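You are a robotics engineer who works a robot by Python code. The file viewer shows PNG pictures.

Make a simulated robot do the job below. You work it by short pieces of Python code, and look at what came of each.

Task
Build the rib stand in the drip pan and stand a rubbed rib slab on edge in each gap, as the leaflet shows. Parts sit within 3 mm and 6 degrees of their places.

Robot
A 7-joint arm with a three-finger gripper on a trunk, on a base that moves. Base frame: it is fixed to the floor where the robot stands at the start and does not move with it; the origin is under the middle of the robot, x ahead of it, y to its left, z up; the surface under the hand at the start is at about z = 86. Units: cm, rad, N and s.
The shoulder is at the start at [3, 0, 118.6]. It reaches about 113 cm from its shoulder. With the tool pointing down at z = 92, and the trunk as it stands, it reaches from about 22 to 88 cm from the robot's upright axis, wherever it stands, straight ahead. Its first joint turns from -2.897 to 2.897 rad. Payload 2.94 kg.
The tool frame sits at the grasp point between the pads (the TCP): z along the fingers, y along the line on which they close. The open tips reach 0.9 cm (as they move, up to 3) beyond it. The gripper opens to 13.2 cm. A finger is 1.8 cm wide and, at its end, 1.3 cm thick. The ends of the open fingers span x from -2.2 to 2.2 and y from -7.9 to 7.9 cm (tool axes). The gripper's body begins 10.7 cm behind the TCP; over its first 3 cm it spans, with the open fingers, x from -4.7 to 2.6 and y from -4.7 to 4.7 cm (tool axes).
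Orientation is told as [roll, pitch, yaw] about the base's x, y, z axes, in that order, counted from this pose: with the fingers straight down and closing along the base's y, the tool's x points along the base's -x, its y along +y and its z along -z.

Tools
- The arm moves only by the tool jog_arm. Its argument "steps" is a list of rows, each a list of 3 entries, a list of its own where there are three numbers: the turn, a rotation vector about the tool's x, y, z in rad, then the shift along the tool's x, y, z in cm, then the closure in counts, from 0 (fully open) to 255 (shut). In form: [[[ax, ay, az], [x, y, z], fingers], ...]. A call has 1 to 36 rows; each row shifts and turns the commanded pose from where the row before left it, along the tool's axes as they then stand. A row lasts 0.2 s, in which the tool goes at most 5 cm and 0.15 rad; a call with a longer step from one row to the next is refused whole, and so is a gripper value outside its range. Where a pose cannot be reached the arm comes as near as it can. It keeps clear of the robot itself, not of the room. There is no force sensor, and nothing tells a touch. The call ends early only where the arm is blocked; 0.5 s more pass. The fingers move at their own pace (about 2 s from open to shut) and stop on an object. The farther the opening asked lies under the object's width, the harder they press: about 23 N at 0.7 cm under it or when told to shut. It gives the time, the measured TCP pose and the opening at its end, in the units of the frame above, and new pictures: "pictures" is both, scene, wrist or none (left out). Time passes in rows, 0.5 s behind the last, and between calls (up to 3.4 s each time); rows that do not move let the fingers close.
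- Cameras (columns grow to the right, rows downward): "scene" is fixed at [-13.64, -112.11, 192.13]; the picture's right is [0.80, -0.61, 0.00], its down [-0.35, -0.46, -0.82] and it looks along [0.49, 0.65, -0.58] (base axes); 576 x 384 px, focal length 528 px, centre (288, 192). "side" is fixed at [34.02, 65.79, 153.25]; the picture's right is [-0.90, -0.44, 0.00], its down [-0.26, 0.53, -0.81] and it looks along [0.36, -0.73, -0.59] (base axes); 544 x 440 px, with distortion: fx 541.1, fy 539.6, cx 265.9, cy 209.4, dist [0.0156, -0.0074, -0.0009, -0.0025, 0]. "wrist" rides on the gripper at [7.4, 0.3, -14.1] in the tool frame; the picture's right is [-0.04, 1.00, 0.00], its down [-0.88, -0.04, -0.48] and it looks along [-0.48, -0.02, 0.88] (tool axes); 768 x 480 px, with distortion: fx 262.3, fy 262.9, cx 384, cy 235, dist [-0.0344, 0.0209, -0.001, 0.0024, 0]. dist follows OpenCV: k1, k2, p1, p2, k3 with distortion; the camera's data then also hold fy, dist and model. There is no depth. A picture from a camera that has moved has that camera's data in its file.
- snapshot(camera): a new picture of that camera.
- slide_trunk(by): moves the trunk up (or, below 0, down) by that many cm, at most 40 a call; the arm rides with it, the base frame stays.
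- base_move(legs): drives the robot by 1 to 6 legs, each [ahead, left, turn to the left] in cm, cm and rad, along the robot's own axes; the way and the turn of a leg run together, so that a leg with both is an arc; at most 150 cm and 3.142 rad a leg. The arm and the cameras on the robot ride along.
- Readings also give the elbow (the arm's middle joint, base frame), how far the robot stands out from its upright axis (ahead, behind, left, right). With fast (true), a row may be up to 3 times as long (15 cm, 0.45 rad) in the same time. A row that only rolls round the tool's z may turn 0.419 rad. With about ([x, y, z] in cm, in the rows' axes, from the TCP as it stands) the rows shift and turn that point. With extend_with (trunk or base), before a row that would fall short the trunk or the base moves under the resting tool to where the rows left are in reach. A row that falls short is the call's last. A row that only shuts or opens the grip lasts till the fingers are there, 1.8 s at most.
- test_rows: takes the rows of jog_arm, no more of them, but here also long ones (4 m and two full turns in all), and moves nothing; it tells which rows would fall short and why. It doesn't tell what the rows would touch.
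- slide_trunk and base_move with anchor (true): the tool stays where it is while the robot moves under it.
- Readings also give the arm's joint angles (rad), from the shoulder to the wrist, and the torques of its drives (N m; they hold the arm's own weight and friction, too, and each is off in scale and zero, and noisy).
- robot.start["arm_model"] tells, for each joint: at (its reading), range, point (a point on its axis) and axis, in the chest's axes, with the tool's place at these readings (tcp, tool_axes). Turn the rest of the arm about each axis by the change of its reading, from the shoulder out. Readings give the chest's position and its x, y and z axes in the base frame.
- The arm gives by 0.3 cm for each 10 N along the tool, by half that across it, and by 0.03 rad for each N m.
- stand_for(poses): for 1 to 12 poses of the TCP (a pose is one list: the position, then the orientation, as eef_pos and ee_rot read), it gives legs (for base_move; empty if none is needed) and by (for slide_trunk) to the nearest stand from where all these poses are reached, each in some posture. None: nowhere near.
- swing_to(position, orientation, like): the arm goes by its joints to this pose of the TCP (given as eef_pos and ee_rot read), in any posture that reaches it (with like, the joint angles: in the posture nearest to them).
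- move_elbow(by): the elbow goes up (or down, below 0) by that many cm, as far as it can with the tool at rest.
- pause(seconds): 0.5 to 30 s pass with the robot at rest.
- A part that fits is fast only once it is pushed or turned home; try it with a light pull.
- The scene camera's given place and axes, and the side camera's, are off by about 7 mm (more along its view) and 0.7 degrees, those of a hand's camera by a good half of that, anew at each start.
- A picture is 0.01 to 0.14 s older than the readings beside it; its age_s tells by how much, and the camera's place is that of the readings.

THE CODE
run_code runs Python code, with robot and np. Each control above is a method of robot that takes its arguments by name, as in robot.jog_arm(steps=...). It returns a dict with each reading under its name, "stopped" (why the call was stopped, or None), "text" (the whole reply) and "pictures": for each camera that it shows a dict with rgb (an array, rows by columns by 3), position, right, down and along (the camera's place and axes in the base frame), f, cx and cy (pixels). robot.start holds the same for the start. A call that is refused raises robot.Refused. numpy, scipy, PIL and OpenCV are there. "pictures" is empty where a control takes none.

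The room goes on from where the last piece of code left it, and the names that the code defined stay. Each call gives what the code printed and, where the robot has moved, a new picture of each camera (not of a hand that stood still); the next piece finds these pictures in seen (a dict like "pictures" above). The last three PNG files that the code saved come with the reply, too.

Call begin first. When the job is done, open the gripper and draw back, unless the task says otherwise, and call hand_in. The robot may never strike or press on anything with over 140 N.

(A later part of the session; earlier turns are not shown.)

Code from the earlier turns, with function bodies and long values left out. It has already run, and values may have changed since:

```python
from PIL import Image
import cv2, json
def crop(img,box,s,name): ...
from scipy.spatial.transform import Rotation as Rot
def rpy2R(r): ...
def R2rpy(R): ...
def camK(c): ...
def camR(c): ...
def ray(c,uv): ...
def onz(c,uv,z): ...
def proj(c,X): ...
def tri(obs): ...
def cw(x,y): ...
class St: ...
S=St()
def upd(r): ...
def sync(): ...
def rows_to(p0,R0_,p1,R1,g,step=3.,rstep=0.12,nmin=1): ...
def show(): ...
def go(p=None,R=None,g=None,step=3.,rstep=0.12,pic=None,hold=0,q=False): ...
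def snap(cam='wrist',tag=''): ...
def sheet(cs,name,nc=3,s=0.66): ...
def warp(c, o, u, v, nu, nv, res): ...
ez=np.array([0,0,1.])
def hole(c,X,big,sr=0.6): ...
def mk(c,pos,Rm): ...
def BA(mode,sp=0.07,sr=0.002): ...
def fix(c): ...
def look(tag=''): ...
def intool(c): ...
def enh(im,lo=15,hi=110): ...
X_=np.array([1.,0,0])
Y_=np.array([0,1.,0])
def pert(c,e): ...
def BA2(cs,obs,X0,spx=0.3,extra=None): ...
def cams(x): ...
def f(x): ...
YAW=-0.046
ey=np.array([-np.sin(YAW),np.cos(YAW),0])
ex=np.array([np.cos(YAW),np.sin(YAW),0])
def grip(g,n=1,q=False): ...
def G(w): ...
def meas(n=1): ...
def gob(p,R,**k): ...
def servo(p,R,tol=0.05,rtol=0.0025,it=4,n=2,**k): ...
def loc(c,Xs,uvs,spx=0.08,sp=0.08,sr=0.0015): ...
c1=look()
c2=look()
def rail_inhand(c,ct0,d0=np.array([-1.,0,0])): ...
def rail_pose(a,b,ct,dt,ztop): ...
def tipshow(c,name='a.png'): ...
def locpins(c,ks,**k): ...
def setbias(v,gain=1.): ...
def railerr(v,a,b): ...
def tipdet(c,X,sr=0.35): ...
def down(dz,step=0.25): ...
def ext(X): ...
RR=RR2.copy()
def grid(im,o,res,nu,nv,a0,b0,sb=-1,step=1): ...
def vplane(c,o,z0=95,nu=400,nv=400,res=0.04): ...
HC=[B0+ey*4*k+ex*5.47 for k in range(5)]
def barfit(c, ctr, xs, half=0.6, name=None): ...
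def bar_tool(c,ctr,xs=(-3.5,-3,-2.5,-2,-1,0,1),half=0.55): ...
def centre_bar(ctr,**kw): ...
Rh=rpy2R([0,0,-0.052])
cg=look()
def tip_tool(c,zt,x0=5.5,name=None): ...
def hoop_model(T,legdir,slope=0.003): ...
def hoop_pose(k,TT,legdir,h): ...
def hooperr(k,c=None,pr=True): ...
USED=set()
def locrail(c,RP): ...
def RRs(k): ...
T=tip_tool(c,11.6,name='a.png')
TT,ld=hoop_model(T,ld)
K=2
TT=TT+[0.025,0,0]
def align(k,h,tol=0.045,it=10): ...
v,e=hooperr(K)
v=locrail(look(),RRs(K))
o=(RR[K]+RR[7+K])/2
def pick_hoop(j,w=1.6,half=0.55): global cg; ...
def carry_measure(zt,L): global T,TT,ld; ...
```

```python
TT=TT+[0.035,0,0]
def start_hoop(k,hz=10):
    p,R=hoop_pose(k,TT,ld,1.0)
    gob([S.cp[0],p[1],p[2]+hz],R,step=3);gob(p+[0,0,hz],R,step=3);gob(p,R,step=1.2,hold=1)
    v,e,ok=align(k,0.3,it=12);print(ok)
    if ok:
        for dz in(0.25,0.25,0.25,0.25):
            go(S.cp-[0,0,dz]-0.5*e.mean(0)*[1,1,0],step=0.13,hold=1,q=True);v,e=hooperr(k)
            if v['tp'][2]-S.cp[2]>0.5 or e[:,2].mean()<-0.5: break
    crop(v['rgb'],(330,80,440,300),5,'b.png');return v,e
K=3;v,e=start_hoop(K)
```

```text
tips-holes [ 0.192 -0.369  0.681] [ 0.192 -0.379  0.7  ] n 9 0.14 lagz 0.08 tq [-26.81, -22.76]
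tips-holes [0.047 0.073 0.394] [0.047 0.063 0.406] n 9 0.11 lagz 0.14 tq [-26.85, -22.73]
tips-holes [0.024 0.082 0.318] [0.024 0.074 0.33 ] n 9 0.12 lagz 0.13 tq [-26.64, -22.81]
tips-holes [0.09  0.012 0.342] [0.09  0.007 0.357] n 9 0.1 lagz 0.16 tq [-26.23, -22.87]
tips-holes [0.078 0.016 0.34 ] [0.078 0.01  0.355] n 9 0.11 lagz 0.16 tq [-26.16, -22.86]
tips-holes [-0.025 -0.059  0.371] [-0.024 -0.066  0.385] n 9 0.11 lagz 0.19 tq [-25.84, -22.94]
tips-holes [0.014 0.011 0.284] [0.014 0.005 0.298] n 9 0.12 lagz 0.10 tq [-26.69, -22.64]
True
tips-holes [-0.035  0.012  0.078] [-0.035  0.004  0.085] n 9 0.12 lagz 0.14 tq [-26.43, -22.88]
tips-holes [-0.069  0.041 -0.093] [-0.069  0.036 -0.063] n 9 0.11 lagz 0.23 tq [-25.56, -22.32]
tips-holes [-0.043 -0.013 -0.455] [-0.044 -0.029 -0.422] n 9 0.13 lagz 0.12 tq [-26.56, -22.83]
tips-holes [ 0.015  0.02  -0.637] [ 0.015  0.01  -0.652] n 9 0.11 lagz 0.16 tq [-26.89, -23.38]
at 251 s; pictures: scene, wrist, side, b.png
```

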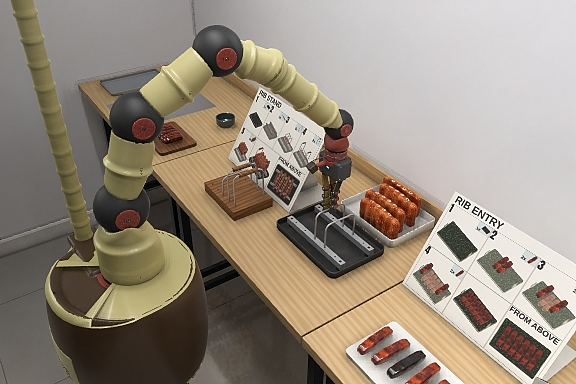

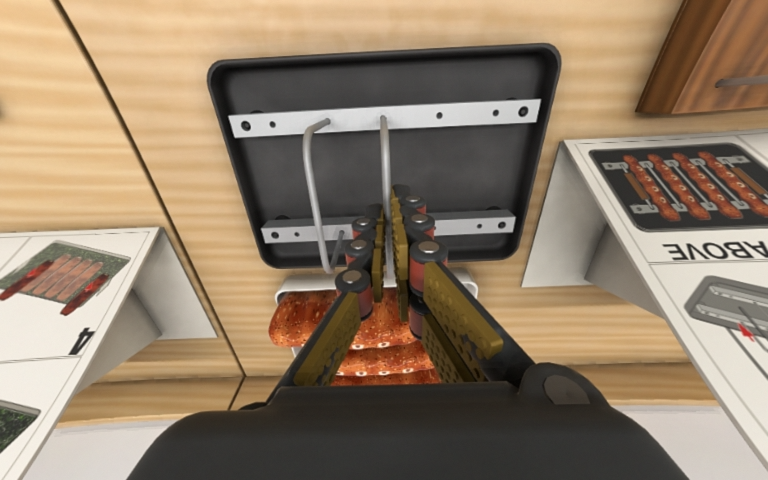

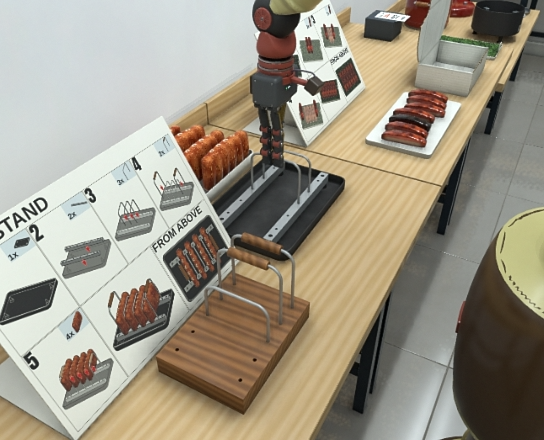

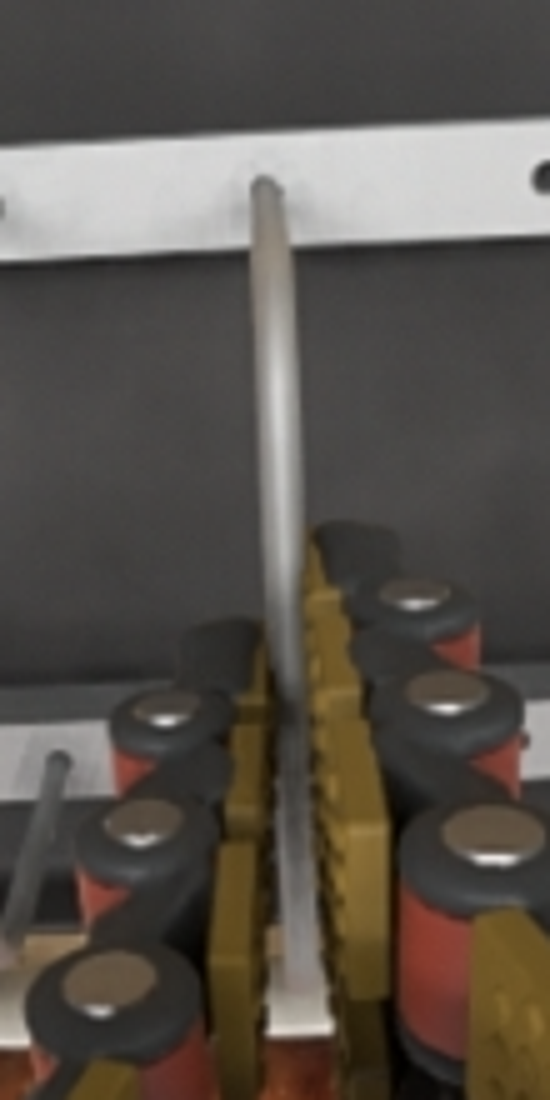

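```python
def finish_hoop(k,w=1.8):
    v,e=hooperr(k)
    for i in range(9):
        dz=0.35 if e[:,2].mean()>-1.3 else 0.22
        go(S.cp-[0,0,dz]-0.5*e.mean(0)*[1,1,0],step=0.15,hold=1,q=True);v,e=hooperr(k)
        if v['tp'][2]-S.cp[2]>0.58 or e[:,2].mean()<-2.1: break
    assert -2.0<e[:,2].mean()<-1.45
    go(S.cp+[0,0,v['tp'][2]-S.cp[2]-0.22],step=0.3,hold=1,q=True);v,e=hooperr(k)
    grip(G(w),2)
    go(S.cp+[0,0,2.5],step=0.8,hold=1,q=True);USED.add(k)
    go(S.cp+[0,0,4],step=2,q=True)
finish_hoop(3)
pick_hoop(2,w=1.35,half=0.5)
c=carry_measure(cg['tp'][2]-86.35,10)
```

```text
tips-holes [ 0.015  0.02  -0.636] [ 0.015  0.01  -0.652] n 9 0.11 lagz 0.16 tq [-26.89, -23.38]
tips-holes [ 0.015  0.031 -0.946] [ 0.015  0.014 -0.956] n 9 0.12 lagz 0.21 tq [-27.17, -23.04]
tips-holes [-0.01   0.032 -1.356] [-0.01   0.022 -1.346] n 9 0.11 lagz 0.16 tq [-26.55, -22.68]
tips-holes [ 0.017  0.039 -1.496] [ 0.017  0.024 -1.495] n 9 0.12 lagz 0.23 tq [-26.32, -22.88]
tips-holes [-0.001 -0.07  -1.647] [-0.001 -0.083 -1.596] n 9 0.11 lagz 0.33 tq [-25.37, -22.35]
tips-holes [ 0.026 -0.038 -1.649] [ 0.025 -0.048 -1.608] n 9 0.12 lagz 0.54 tq [-22.13, -20.05]
tips-holes [ 0.026  0.01  -1.649] [ 0.026  0.003 -1.612] n 9 0.11 lagz 0.76 tq [-20.18, -18.47]
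tips-holes [ 0.024  0.016 -1.64 ] [ 0.024  0.011 -1.602] n 9 0.11 lagz 0.23 tq [-24.53, -20.81]
t 258.0 pos [ 74.05 -18.93  98.76] rpy [0.011, 0.002, -0.041] w 1.78 | err [0.169 0.047 0.108] [-0.003  0.001  0.01 ]
[[-0.05  -0.05  -0.055 -0.063 -0.063 -0.061]
 [ 0.493  0.5    0.506  0.497  0.524  0.538]]
-0.05708630521049619 -0.0032430883857792595 3.3395649577014255 0.47974245244026353
bar y -0.027 slope -0.0042 z 1.66 d 0.47 x 0.25 [-0.001  0.    -0.055]
bar y 0.036 slope -0.0033 z 1.67 d 0.47 x 0.15 [-0.001 -0.001 -0.055]
t 271.3 pos [63.54 16.72 98.18] rpy [-0.003, 0.002, -0.055] w 0.42 | err [ 0.031 -0.084  0.385] [-0.003  0.006  0.001]
z [63.48 16.77 98.76] lag [-0.03 -0.03  0.36] [-3.  4.  1.] tq [0.03, -23.82, -22.12, -10.44, 0.03, 0.12, -0.02] w 0.42
z [63.46 16.82 99.87] lag [-0.05  0.02  0.27] [-3.  4.  1.] tq [-0.17, -23.24, -21.85, -10.4, 0.05, 0.25, 0.01] w 0.42
z [ 63.56  16.65 101.21] lag [ 0.05 -0.16  0.21] [-2.  5.  1.] tq [0.58, -23.19, -21.51, -10.65, -0.09, 0.0, 0.01] w 0.42
tip in tool [ 5.61   0.085 11.692] w 0.42887086700208055 contrast 52
[-0.001  0.002  1.   ]
[[ 5.635  0.085 11.692]
 [-5.365  0.052 11.683]]
at 282 s; pictures: scene, wrist, side, a.png
```

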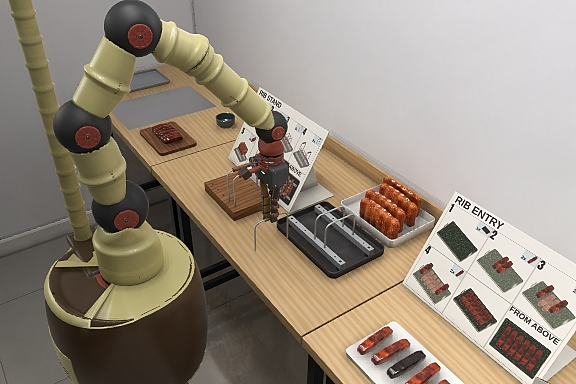

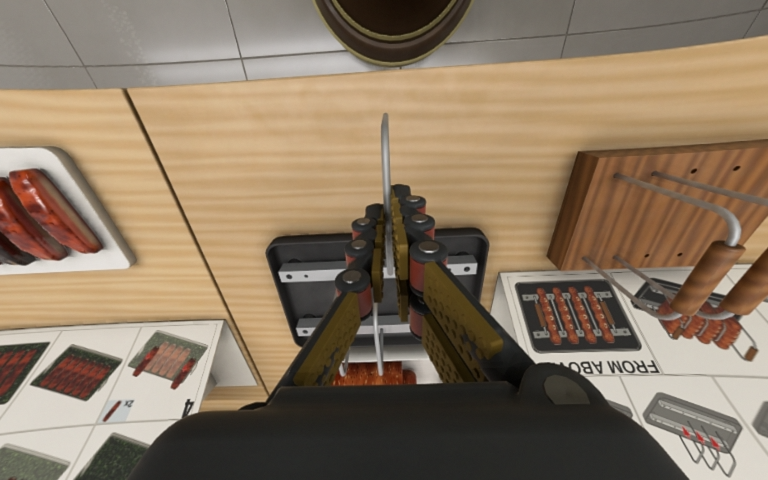

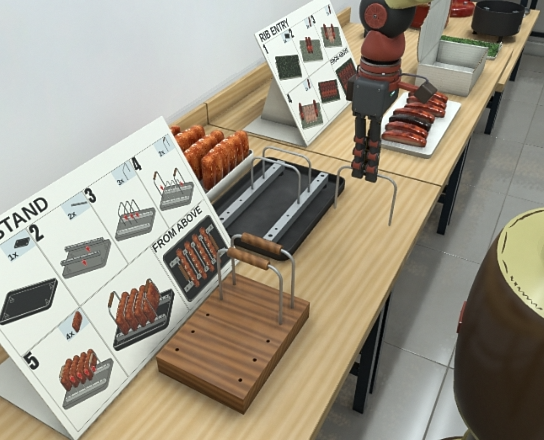

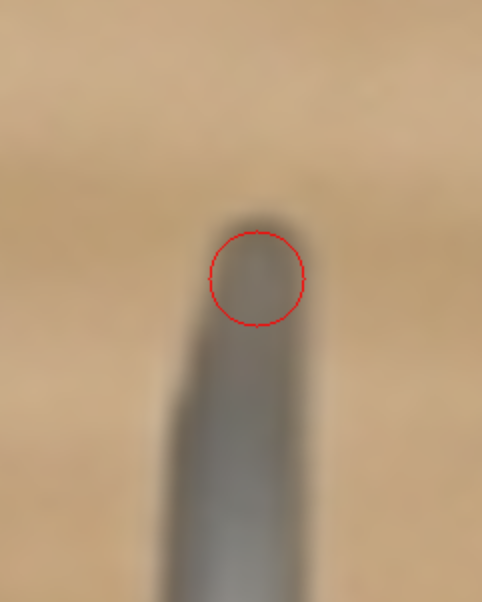

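```python
TT=TT+[0.04,0,0]
K=4;v,e=start_hoop(K)
```

```text
tips-holes [0.471 0.12  1.157] [0.476 0.061 1.162] n 7 0.33 lagz 0.18 tq [-25.94, -22.94]
tips-holes [-0.071  0.097  0.228] [-0.066  0.037  0.245] n 6 0.09 lagz 0.03 tq [-26.69, -23.14]
tips-holes [-0.034 -0.003  0.294] [-0.029 -0.064  0.312] n 6 0.08 lagz 0.09 tq [-26.34, -22.67]
tips-holes [ 0.059 -0.02   0.333] [0.069 0.012 0.336] n 6 0.09 lagz 0.12 tq [-25.96, -22.95]
tips-holes [-0.029 -0.054  0.354] [-0.02  -0.019  0.368] n 6 0.09 lagz 0.15 tq [-25.41, -22.9]
tips-holes [ 0.102 -0.003  0.39 ] [0.111 0.03  0.394] n 6 0.09 lagz 0.18 tq [-25.6, -22.78]
tips-holes [ 0.018 -0.031  0.287] [0.027 0.003 0.288] n 6 0.09 lagz 0.08 tq [-26.33, -22.3]
True
tips-holes [-0.015 -0.021  0.102] [-0.005  0.013  0.096] n 6 0.08 lagz 0.14 tq [-25.95, -22.98]
tips-holes [ 0.008 -0.067 -0.159] [ 0.018 -0.038 -0.165] n 6 0.1 lagz 0.13 tq [-26.03, -23.13]
tips-holes [-0.003 -0.052 -0.378] [ 0.006 -0.032 -0.377] n 6 0.1 lagz 0.16 tq [-25.86, -22.98]
tips-holes [-0.018 -0.065 -0.664] [-0.009 -0.045 -0.645] n 6 0.09 lagz 0.13 tq [-26.66, -22.43]
at 296 s; pictures: scene, wrist, side, b.png
```

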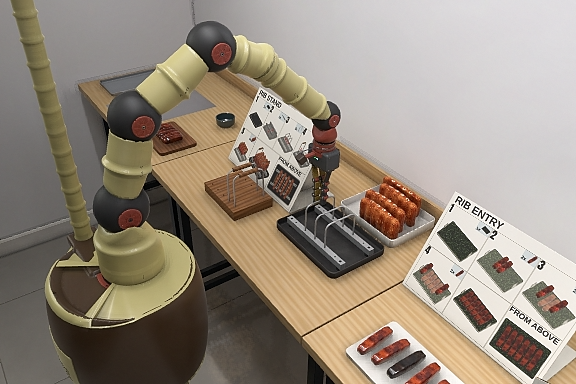

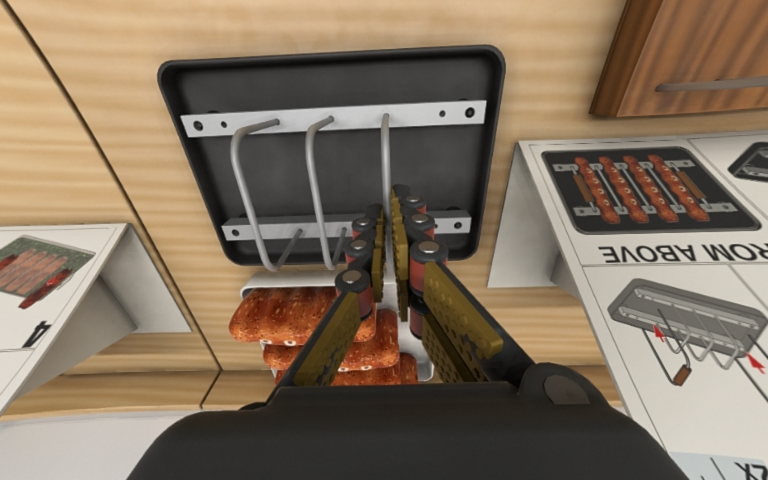

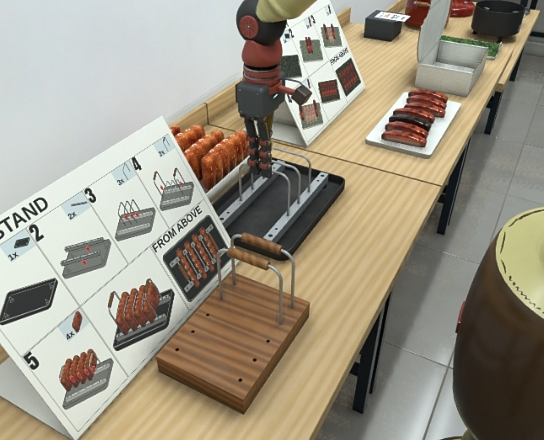

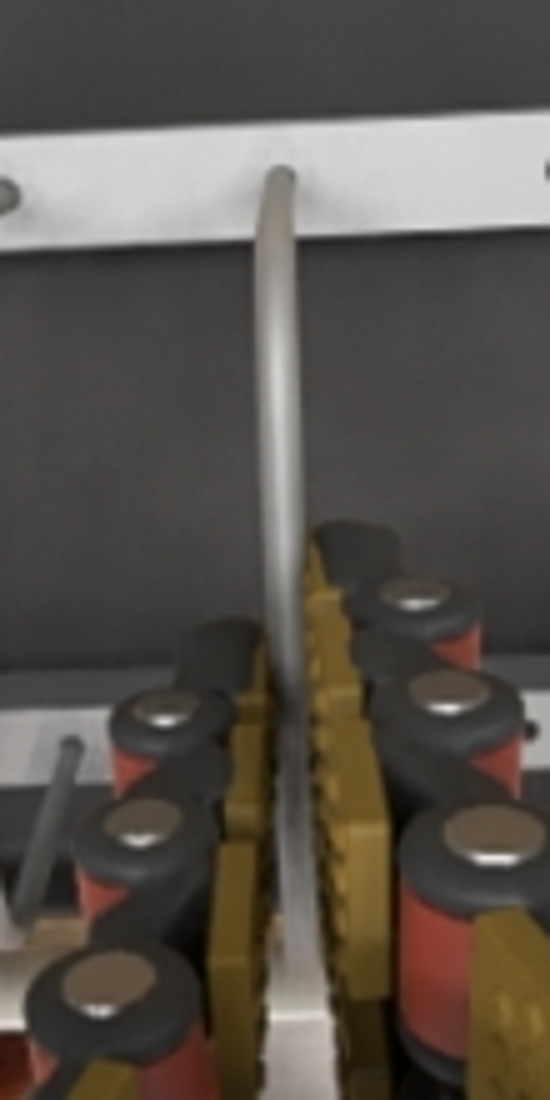

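```python
finish_hoop(4)
j=1;S.g=G(2.4);gp=HC[j]+[0,0,1.6]
gob([S.cp[0]-5,S.cp[1],112],Rh);gob([gp[0],gp[1],112],Rh,step=4);gob(gp+[0,0,3],Rh,step=2,hold=1)
c=look();print(barfit(c,HC[j],[-3.9,-4.2,-4.5,-4.8],0.7).T, c['tp']-gp)
im,_=warp(c,HC[j],ey,ex,400,700,0.02);cv2.line(im,(200,0),(200,700),(0,255,0),1)
Image.fromarray(grid(im,None,0.02,400,700,0,0,sb=1)).save('a.png')
```

```text
tips-holes [-0.018 -0.066 -0.664] [-0.009 -0.045 -0.644] n 6 0.09 lagz 0.14 tq [-26.66, -22.43]
tips-holes [-0.017  0.08  -1.027] [-0.008  0.096 -1.017] n 6 0.08 lagz 0.12 tq [-25.79, -22.75]
tips-holes [ 0.044  0.077 -1.304] [ 0.052  0.09  -1.315] n 6 0.1 lagz 0.18 tq [-26.89, -22.71]
tips-holes [-0.015  0.02  -1.575] [-0.006  0.038 -1.577] n 6 0.1 lagz 0.13 tq [-26.04, -23.02]
tips-holes [ 0.046 -0.033 -1.683] [ 0.055 -0.014 -1.685] n 6 0.11 lagz 0.25 tq [-25.24, -22.02]
tips-holes [ 0.048 -0.04  -1.69 ] [ 0.057 -0.02  -1.688] n 6 0.1 lagz 0.46 tq [-23.14, -19.25]
tips-holes [ 0.06  -0.044 -1.707] [ 0.069 -0.027 -1.686] n 6 0.11 lagz 0.67 tq [-21.0, -17.08]
tips-holes [ 0.006 -0.036 -1.691] [ 0.015 -0.014 -1.63 ] n 6 0.09 lagz 0.26 tq [-26.33, -21.8]
t 302.1 pos [ 74.19 -14.12  99.21] rpy [-0.008, -0.003, -0.041] w 1.81 | err [ 0.13  -0.07   0.319] [-0.001  0.     0.005]
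[[0.166 0.163 0.168 0.169]
 [0.504 0.486 0.489 0.476]] [0.218 0.251 3.255]
at 309 s; pictures: scene, wrist, side, a.png
```

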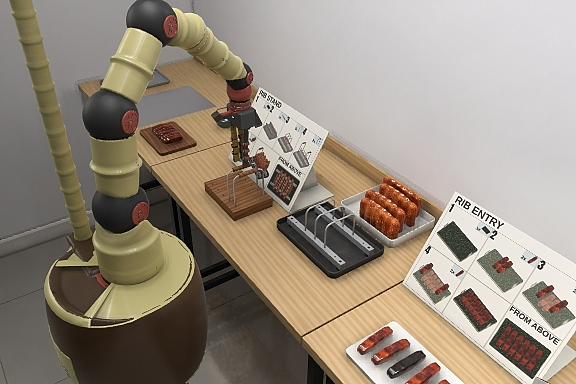

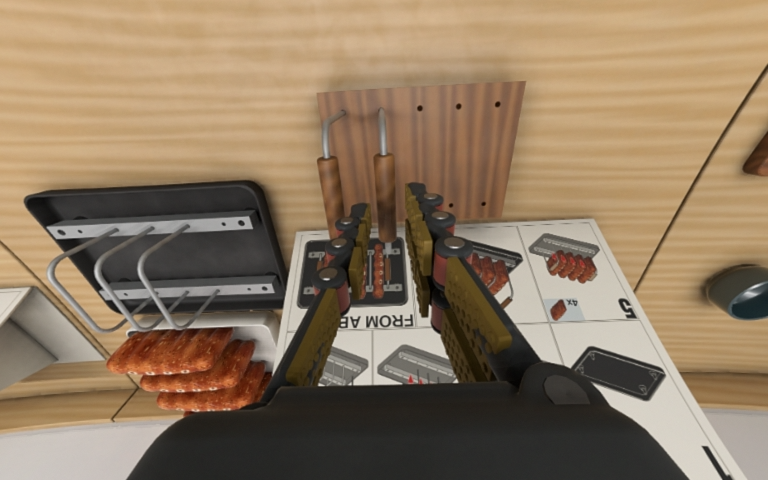

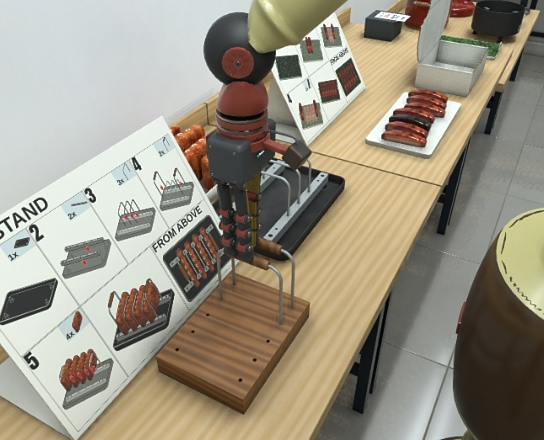

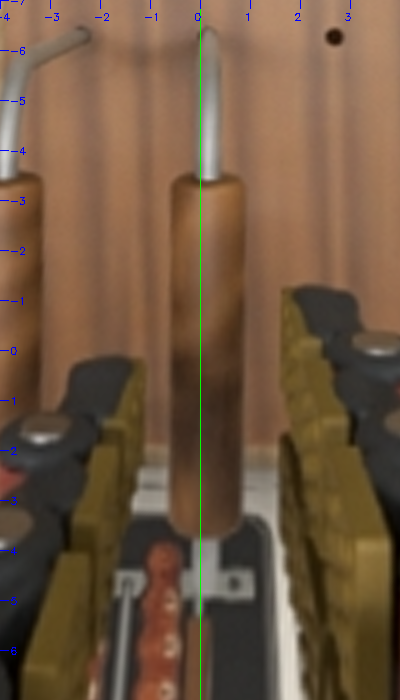

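```python
def centre_handle(j):
    xs=[-3.9,-4.2,-4.5,-4.8]
    for i in range(5):
        c=look();o=barfit(c,HC[j],xs,0.6);X=np.array([HC[j]+ex*x_+ey*a for x_,a in zip(xs,o[:,0])]);Xt=((X-c['tp'])@c['tR']).mean(0)
        k=R2rpy(c['tR'])[2]+0.051;b=Xt[1]-k*Xt[0];ex_=(c['tR'].T@(HC[j]-c['tp']))[0];print('y %.3f k %.4f z %.2f d %.2f x %.2f'%(b,k,Xt[2],o[:,1].mean(),ex_))
        if abs(b)<0.05 and abs(k)<0.006: break
        go(S.cp+c['tR']@np.array([0.8*ex_*(abs(ex_)>0.1),0.8*b,0]),S.cR@Rot.from_rotvec([0,0,0.7*k*(abs(k)>0.004)]).as_matrix(),hold=1,q=True)
    return c,b
def pick_handle(j):
    global cg
    gp=HC[j]+[0,0,1.6];gob(gp+[0,0,1.8],Rh,step=1,hold=1);c,b=centre_handle(j);assert abs(b)<0.15
    go(S.cp-[0,0,c['tp'][2]-gp[2]],step=0.5,hold=1,q=True);c,b=centre_handle(j);assert abs(b)<0.12
    grip(255,3);cg=look()
    for dz in(0.6,1.2,1.4): c=down(-dz,0.3)
    go(S.cp+[0,0,2],step=1,q=True)
HC[1]=HC[1]+0.14*ey;setbias(c)
pick_handle(1)
gob([S.cp[0]-2,S.cp[1],120],Rh,step=2.5)
gob([48,37,137],[0,0,0.45],step=3.5,hold=2)
c=look();sv=snap('side')
im,_=warp(sv,c['tp']+c['tR']@[0,0,8.5],c['tR'][:,0],c['tR'][:,2],750,900,0.02)
Image.fromarray(grid(im,None,0.02,750,900,0,8.5,sb=1)).save('a.png')
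```

```text
y 0.022 k 0.0036 z 3.26 d 0.48 x 0.16
y 0.034 k 0.0049 z 1.66 d 0.49 x 0.03
t 312.6 pos [ 63.29  12.89 102.4 ] rpy [-0.003, -0.001, -0.048] w 1.46 | err [-0.029  0.079  0.34 ] [-0.003  0.001  0.007]
z [ 63.34  12.9  102.85] lag [0.02 0.09 0.19] [-2.  3.  7.] tq [0.91, -21.92, -21.79, -10.91, -0.05, 0.12, -0.06] w 1.46
z [ 63.37  12.95 103.92] lag [0.05 0.14 0.06] [-3.  6.  6.] tq [0.15, -21.94, -21.97, -11.4, -0.14, -0.1, 0.02] w 1.46
z [ 63.46  13.04 105.19] lag [ 0.14  0.23 -0.07] [-3.  4.  7.] tq [0.82, -21.56, -21.79, -11.41, 0.04, -0.12, -0.08] w 1.46
at 321 s; pictures: scene, wrist, side, a.png
```

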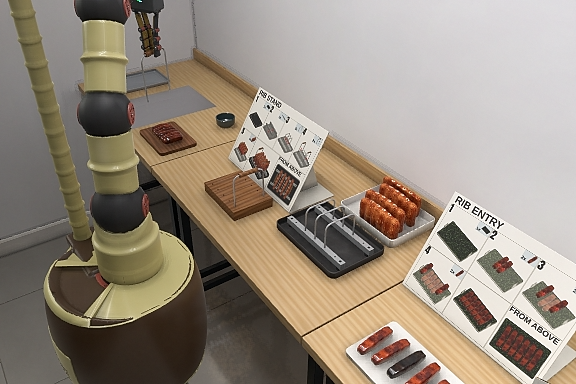

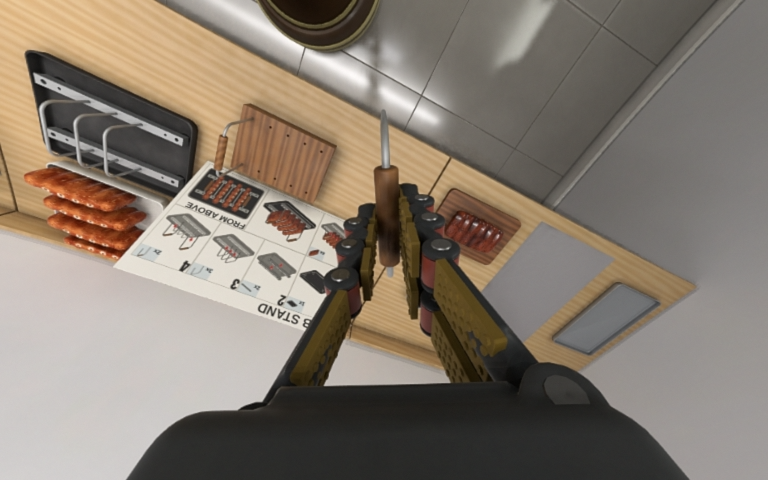

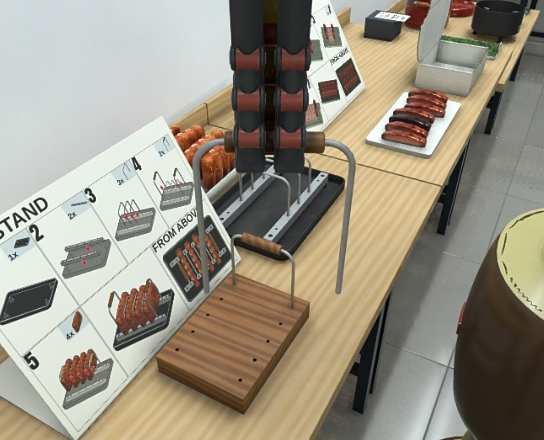

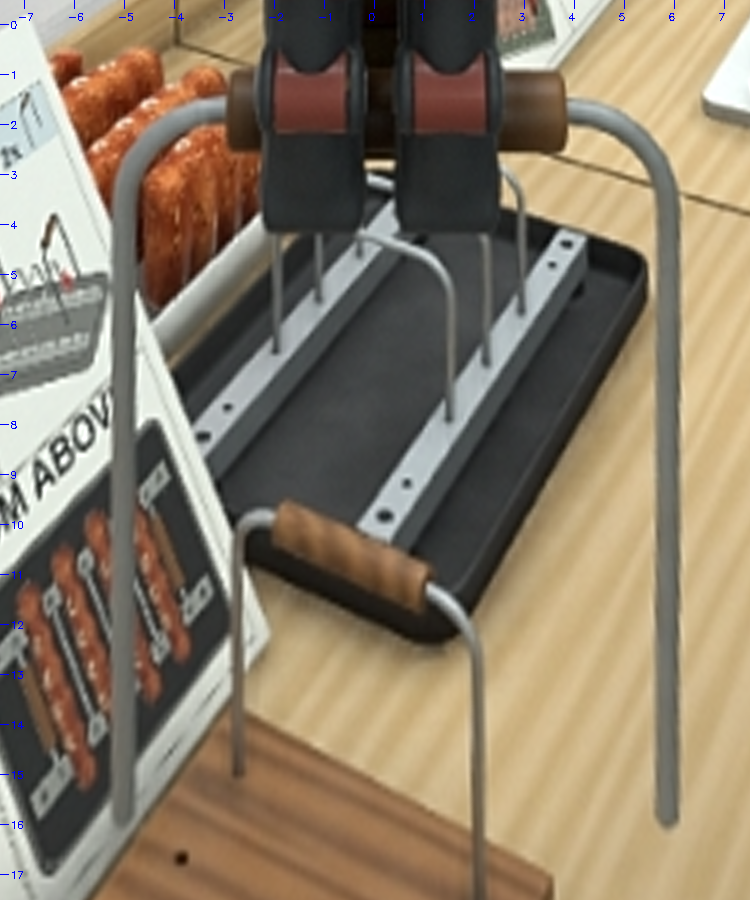

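```python
def measure_tip(zt,L):
    global TT,ld,T
    gob([54,-16,92+zt],[0,0,YAW],step=3,hold=2)
    c=look();T=tip_tool(c,zt,name='a.png')+[0.06,0,0]
    ld=cg['tR'].T@-ez;print(ld);ld[1]=(T[1]-0.015)/L;ld/=np.linalg.norm(ld)
    TT,ld=hoop_model(T,ld);print(TT)
    b=warp(intool(c),[0,0,1.7],Y_,-X_,200,800,0.02)[0];cv2.line(b,(100,0),(100,800),(0,255,0),1)
    Image.fromarray(grid(b,None,0.02,200,800,0,0,sb=-1)).save('c.png');return c
zt=cg['tp'][2]-86.33;print(zt)
gob([53,-3,121],[0,0,YAW],step=4);c=measure_tip(zt,14.3)
```

```text
15.982122568991016
tip in tool [ 5.7   -0.112 15.982] w 0.44864011676320276 contrast 56
[0.    0.003 1.   ]
[[ 5.76  -0.112 15.982]
 [-5.24  -0.145 15.987]]
at 327 s; pictures: scene, wrist, side, a.png, c.png
```

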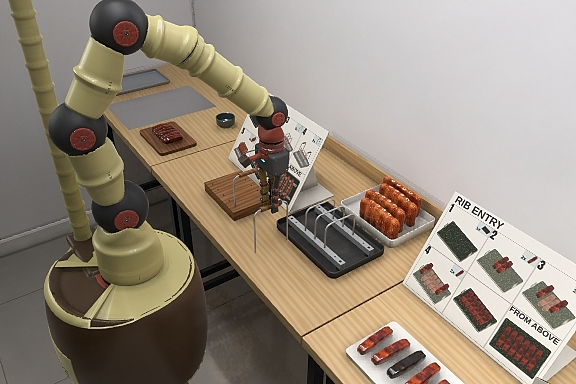

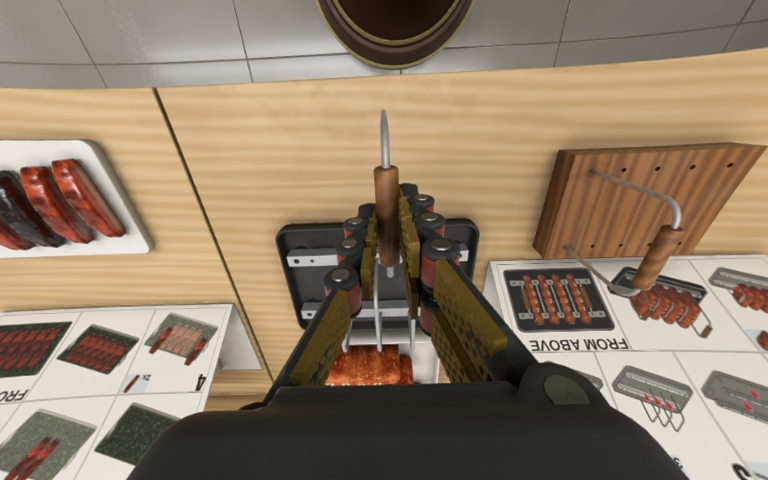

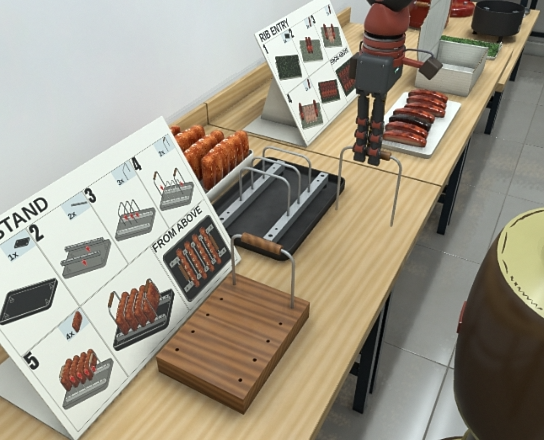

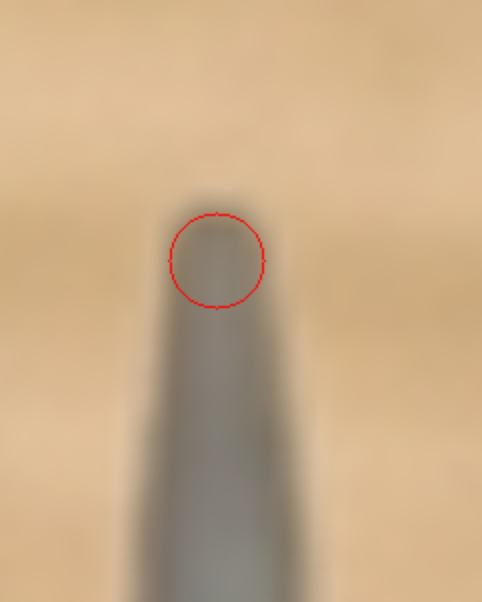

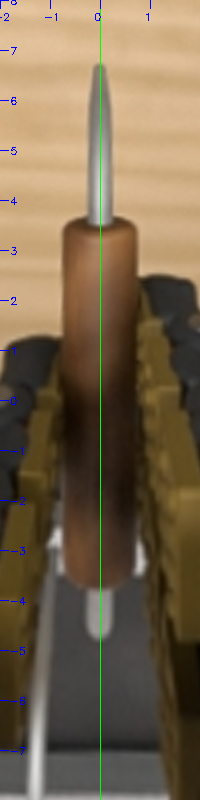

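```python
K=1;v,e=start_hoop(K)
```

```text
tips-holes [0.389 0.016 0.705] [0.401 0.021 0.718] n 4 0.05 lagz -0.02 tq [-26.49, -23.55]
tips-holes [-0.17  -0.055  0.347] [-0.158 -0.054  0.362] n 4 0.04 lagz -0.00 tq [-26.67, -23.56]
tips-holes [0.021 0.082 0.236] [0.032 0.083 0.228] n 4 0.04 lagz -0.13 tq [-26.94, -23.61]
tips-holes [0.016 0.02  0.338] [0.028 0.024 0.335] n 4 0.04 lagz -0.02 tq [-26.45, -23.6]
True
tips-holes [ 0.152 -0.115  0.124] [ 0.164 -0.108  0.132] n 4 0.04 lagz 0.02 tq [-27.45, -23.24]
tips-holes [ 0.035  0.008 -0.093] [ 0.047  0.012 -0.08 ] n 4 0.06 lagz 0.05 tq [-26.61, -23.5]
tips-holes [-0.031 -0.012 -0.316] [-0.019 -0.012 -0.291] n 4 0.06 lagz 0.09 tq [-26.94, -22.69]
tips-holes [-0.024 -0.012 -0.578] [-0.013 -0.01  -0.575] n 4 0.03 lagz 0.06 tq [-26.6, -23.69]
at 339 s; pictures: scene, wrist, side, b.png
```

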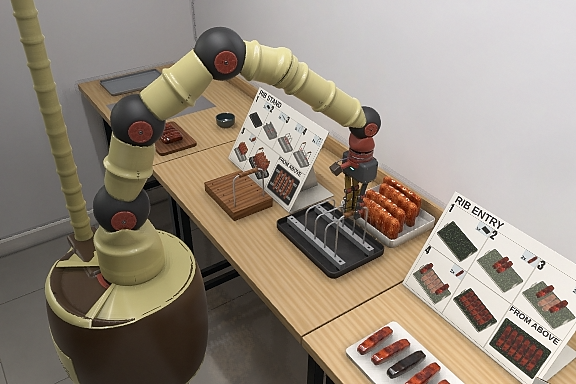

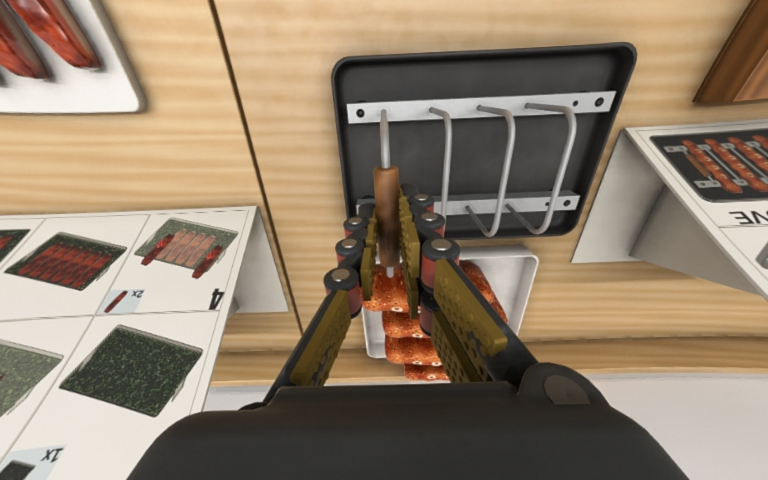

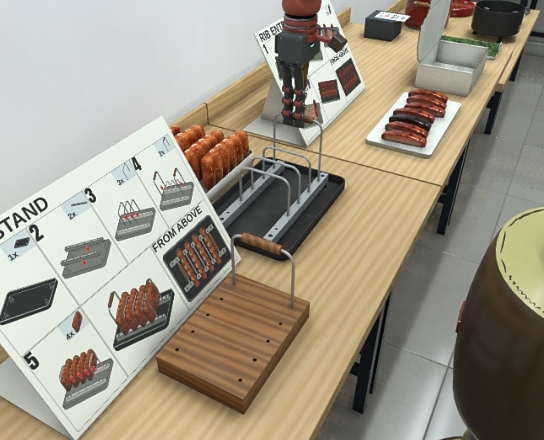

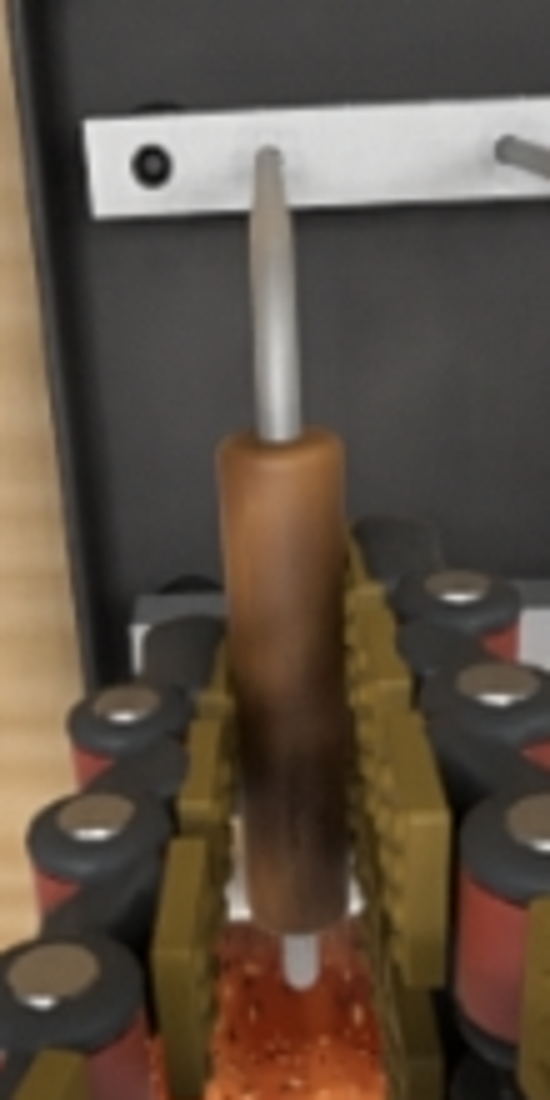

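```python
finish_hoop(1,w=2.8)
j=0;S.g=G(2.6);gp=HC[j]+[0,0,1.6]
gob([S.cp[0]-5,S.cp[1],112],Rh);gob([gp[0],gp[1],112],Rh,step=4);gob(gp+[0,0,3.2],Rh,step=2,hold=1)
c=look();o=barfit(c,HC[j],[-3.9,-4.2,-4.5,-4.8],0.7);print(o.T, c['tp']-gp);assert abs(o[:,0].mean())<0.35
HC[j]=HC[j]+(o[:,0].mean()-0.02)*ey;setbias(c)
pick_handle(0)
zt=cg['tp'][2]-86.33;print(zt)
gob([S.cp[0]-6,S.cp[1],109],Rh,step=2.5);gob([54,-3,109],[0,0,YAW],step=4);c=measure_tip(zt,14.3)
```

```text
tips-holes [-0.025 -0.012 -0.577] [-0.013 -0.01  -0.575] n 4 0.03 lagz 0.06 tq [-26.6, -23.69]
tips-holes [-0.002 -0.005 -0.946] [ 0.01  -0.003 -0.954] n 4 0.04 lagz 0.04 tq [-26.77, -23.71]
tips-holes [ 0.002  0.003 -1.354] [ 0.013  0.001 -1.342] n 4 0.04 lagz -0.01 tq [-27.32, -23.19]
tips-holes [-0.025  0.009 -1.581] [-0.013  0.005 -1.575] n 4 0.05 lagz -0.02 tq [-27.46, -23.12]
tips-holes [-0.035 -0.001 -1.724] [-0.023 -0.    -1.718] n 3 0.05 lagz 0.06 tq [-27.52, -23.17]
tips-holes [ 0.027  0.001 -1.813] [ 0.039 -0.    -1.816] n 3 0.04 lagz 0.19 tq [-25.77, -22.82]
tips-holes [ 0.029  0.003 -1.829] [ 0.04   0.002 -1.824] n 3 0.05 lagz 0.40 tq [-23.19, -19.61]
tips-holes [ 0.031  0.007 -1.817] [ 0.043  0.008 -1.816] n 3 0.03 lagz 0.62 tq [-21.44, -17.87]
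tips-holes [ 0.026  0.009 -1.76 ] [ 0.037  0.003 -1.778] n 3 0.03 lagz 0.27 tq [-24.04, -21.18]
t 346.3 pos [ 73.79 -28.87 103.21] rpy [0.01, 0.004, -0.04] w 2.78 | err [0.375 0.029 0.135] [0.001 0.006 0.006]
[[0.252 0.256 0.248 0.24 ]
 [0.497 0.493 0.494 0.494]] [-0.035  0.031  2.872]
y -0.013 k -0.0037 z 3.51 d 0.48 x 0.16
y 0.100 k -0.0045 z 1.60 d 0.49 x -0.01
y 0.005 k -0.0034 z 1.61 d 0.48 x 0.07
t 359.8 pos [ 63.09   8.94 102.25] rpy [-0.003, 0.002, -0.055] w 1.43 | err [-0.088 -0.013  0.097] [-0.002  0.003  0.003]
z [ 63.2    8.99 102.92] lag [0.03 0.03 0.16] [-4.  2.  5.] tq [-0.28, -21.48, -21.13, -10.68, 0.11, -0.18, 0.08] w 1.43
z [ 63.1    9.06 103.98] lag [-0.07  0.11  0.03] [-3.  3.  4.] tq [-0.17, -21.35, -20.98, -10.72, 0.06, -0.06, 0.03] w 1.43
z [ 63.34   9.03 105.25] lag [ 0.16  0.08 -0.11] [-0.  6.  2.] tq [0.43, -21.03, -21.23, -11.2, -0.12, -0.2, -0.06] w 1.43
15.89201253515077
tip in tool [ 5.66  -0.262 15.892] w 0.47021095189355855 contrast 52
[-0.002  0.002  1.   ]
[[ 5.72  -0.262 15.892]
 [-5.28  -0.295 15.866]]
at 368 s; pictures: scene, wrist, side, a.png, c.png
```

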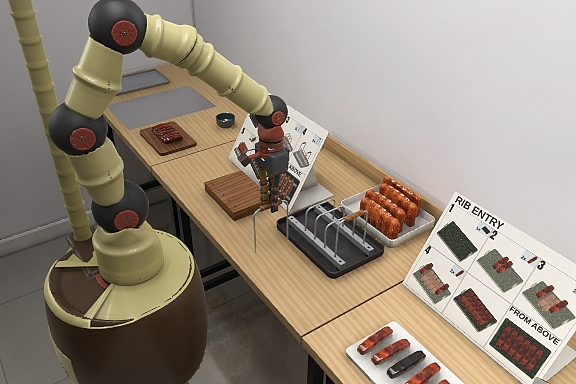

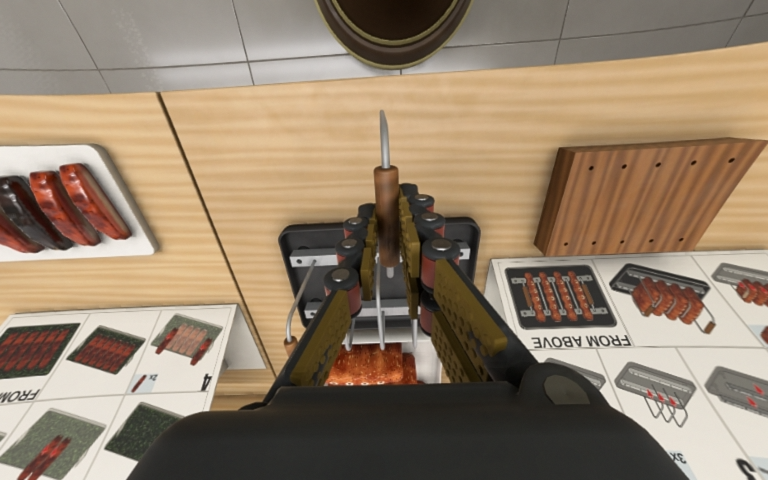

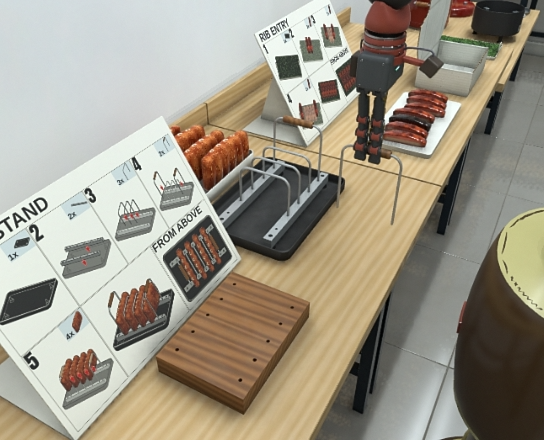

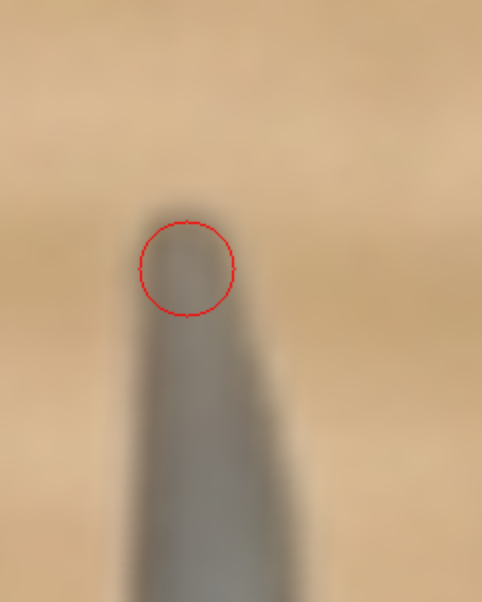

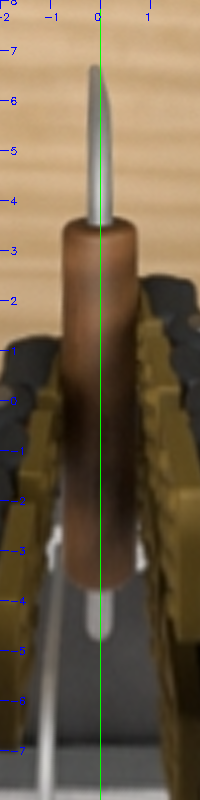

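```python
def start_hoop(k,hz=10):
    p,R=hoop_pose(k,TT,ld,1.0)
    gob([S.cp[0],p[1],p[2]+hz],R,step=3);gob(p+[0,0,hz],R,step=3);gob(p,R,step=1.2,hold=1)
    v,e,ok=align(k,0.3,it=12);print(ok)
    if ok:
        for i in range(7):
            dz=0.22 if (np.abs(e[:,:2]).max()<0.09 or e[:,2].mean()<-0.1) else 0
            go(S.cp-[0,0,dz]-0.6*e.mean(0)*[1,1,0],step=0.13,hold=1,q=True);v,e=hooperr(k)
            if v['tp'][2]-S.cp[2]>0.45 or e[:,2].mean()<-0.5: break
    crop(v['rgb'],(330,80,440,300),5,'b.png');return v,e
K=5;v,e=start_hoop(K)
```

```text
tips-holes [ 0.305 -0.081  1.036] [ 0.297 -0.141  1.027] n 2 0.01 lagz -0.03 tq [-25.05, -23.22]
tips-holes [-0.039  0.097  0.346] [-0.048  0.038  0.347] n 2 0.01 lagz -0.05 tq [-26.07, -22.91]
tips-holes [-0.077  0.107  0.272] [-0.08   0.153  0.258] n 2 0.01 lagz -0.13 tq [-25.37, -23.06]
tips-holes [0.07  0.013 0.294] [0.067 0.046 0.282] n 2 0.01 lagz -0.11 tq [-25.2, -23.17]
tips-holes [ 0.053 -0.001  0.371] [ 0.044 -0.064  0.334] n 2 0.01 lagz -0.05 tq [-25.18, -23.2]
tips-holes [ 0.056 -0.01   0.368] [ 0.048 -0.066  0.331] n 2 0.01 lagz -0.05 tq [-25.78, -22.89]
tips-holes [0.024 0.009 0.242] [0.02  0.053 0.213] n 2 0.01 lagz -0.17 tq [-25.62, -23.03]
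tips-holes [0.017 0.004 0.251] [0.014 0.043 0.222] n 2 0.01 lagz -0.16 tq [-25.54, -22.95]
True
tips-holes [-0.06  -0.058  0.013] [-0.063 -0.021 -0.019] n 2 0.01 lagz -0.18 tq [-26.15, -23.17]
tips-holes [ 0.019 -0.049 -0.185] [ 0.015 -0.026 -0.195] n 2 0.01 lagz -0.15 tq [-25.95, -22.32]
tips-holes [-0.046 -0.044 -0.386] [-0.05  -0.025 -0.39 ] n 2 0.01 lagz -0.13 tq [-25.76, -22.26]
tips-holes [-0.043 -0.043 -0.443] [-0.047 -0.019 -0.474] n 2 0.01 lagz 0.02 tq [-25.36, -23.16]
tips-holes [-0.041 -0.031 -0.716] [-0.045 -0.003 -0.69 ] n 2 0.01 lagz -0.00 tq [-25.97, -22.25]
at 383 s; pictures: scene, wrist, side, b.png
```

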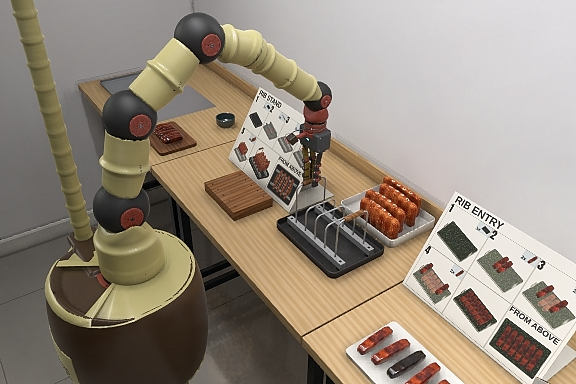

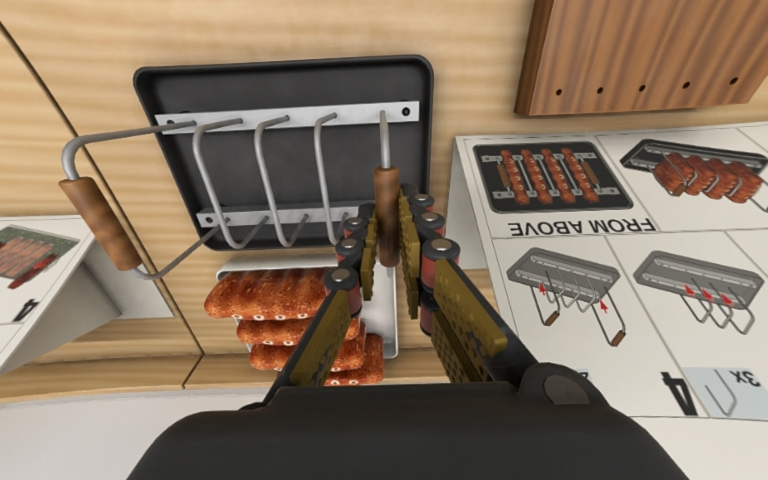

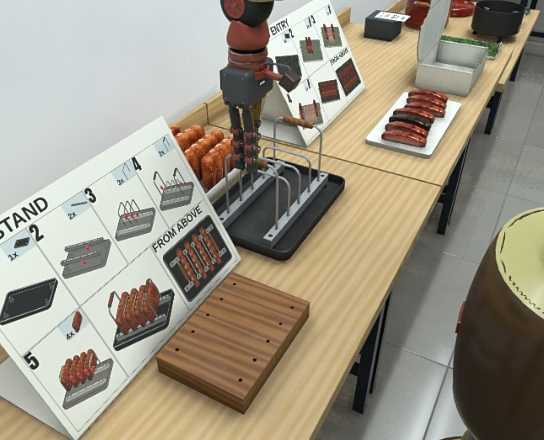

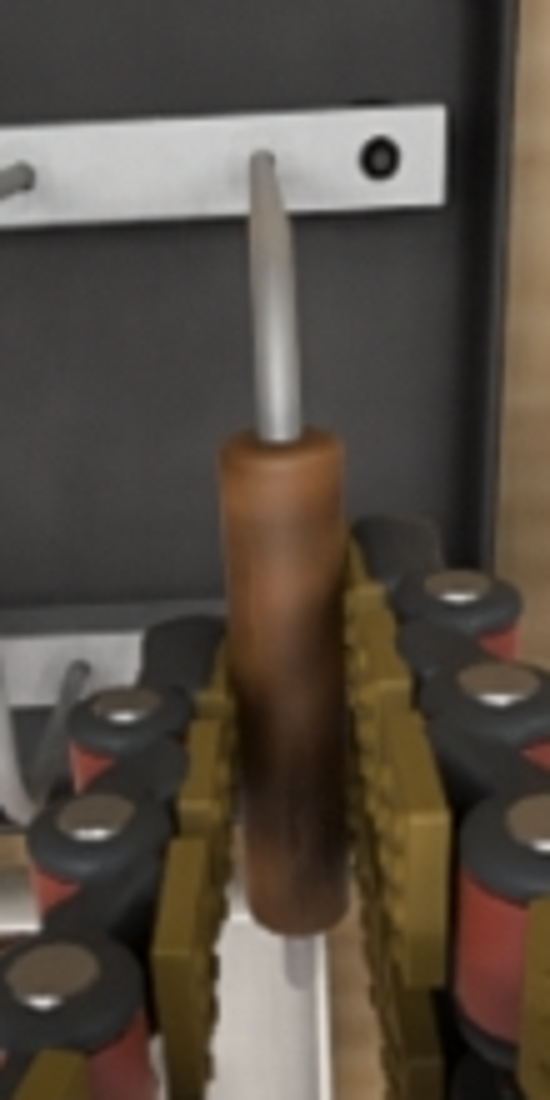

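```python
k=5
for i in range(9):
    dz=0.35 if e[:,2].mean()>-1.3 else 0.22
    go(S.cp-[0,0,dz]-0.5*e.mean(0)*[1,1,0],step=0.15,hold=1,q=True);v,e=hooperr(k)
    if v['tp'][2]-S.cp[2]>0.45 or e[:,2].mean()<-2.1: break
assert -2.0<e[:,2].mean()<-1.45
go(S.cp+[0,0,v['tp'][2]-S.cp[2]-0.1],step=0.3,hold=1,q=True);v,e=hooperr(k)
grip(G(2.8),2)
go(S.cp+[0,0,2.5],step=0.8,hold=1,q=True);USED.add(k)
go(S.cp+[0,0,5],step=2,q=True)
S.g=0
SV=[]
for p,o in [([80,-22,110],[0,-0.1,YAW]),([91,-23,105],[0,-0.1,YAW])]:
    gob([78,-20,111],[0,0,YAW]) if not SV else None
    gob(p,o,hold=1);SV.append(look('slabs'));show()
sheet(SV,'a.png',2,1)
print(S.r['text'])
```

```text
tips-holes [-0.054 -0.018 -1.077] [-0.058  0.015 -1.088] n 2 0.01 lagz -0.03 tq [-26.09, -22.72]
tips-holes [ 0.003 -0.025 -1.359] [-0.001  0.005 -1.421] n 2 0.01 lagz 0.01 tq [-25.69, -23.7]
tips-holes [ 0.014  0.013 -1.677] [ 0.01  0.04 -1.71] n 2 0.01 lagz -0.07 tq [-26.42, -23.15]
tips-holes [ 0.018  0.018 -1.727] [ 0.014  0.035 -1.74 ] n 2 0.01 lagz 0.11 tq [-23.7, -21.55]
tips-holes [ 0.018  0.014 -1.708] [ 0.014  0.038 -1.724] n 2 0.01 lagz 0.34 tq [-21.41, -20.21]
tips-holes [ 0.018  0.019 -1.689] [ 0.014  0.045 -1.71 ] n 2 0.01 lagz 0.58 tq [-18.18, -17.31]
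tips-holes [ 0.017  0.038 -1.639] [ 0.013  0.076 -1.689] n 2 0.0 lagz 0.13 tq [-23.02, -20.22]
t 389.2 pos [ 74.54  -9.1  103.1 ] rpy [0.018, 0.008, -0.042] w 2.84 | err [ 0.049  0.29  -0.097] [0.    0.007 0.005]
t 394.4 pos [ 80.25 -21.87 110.07] rpy [-0.002, -0.096, -0.047] w 13.17 | err [0.151 0.334 0.012] [-0.     0.005  0.007]
t 396.0 pos [ 91.34 -23.13 105.21] rpy [-0.002, -0.096, -0.047] w 13.17 | err [0.241 0.074 0.152] [-0.     0.005  0.007]
t: 396.0
eef_pos: [91.34, -23.13, 105.21]
ee_rot: [-0.002, -0.096, -0.047]
grip_width: 13.17
joint angles: [0.182, 0.661, 0.316, 1.019, 0.014, 1.042, -0.141]
joint torques: [0.15, -33.53, -25.73, -12.93, 0.04, -0.25, 0.04]
elbow: [49.16, -15.96, 145.53]
joints allow a turn about the tool's z of: [3.142, -2.793]
trunk travel left (down, up): [-25.0, 29.0]
robot x, y, heading: [12.05, -9.53, 0.001]
stands out: [82.7, 27.7, 27.4, 27.0]
chest position: [12.8, -9.66, 118.92]
chest axes: [[1.0, 0.0003, -0.0057], [-0.0003, 1.0, 0.0], [0.0057, 0.0, 1.0]]
at 396 s; pictures: scene, wrist, side, a.png
```

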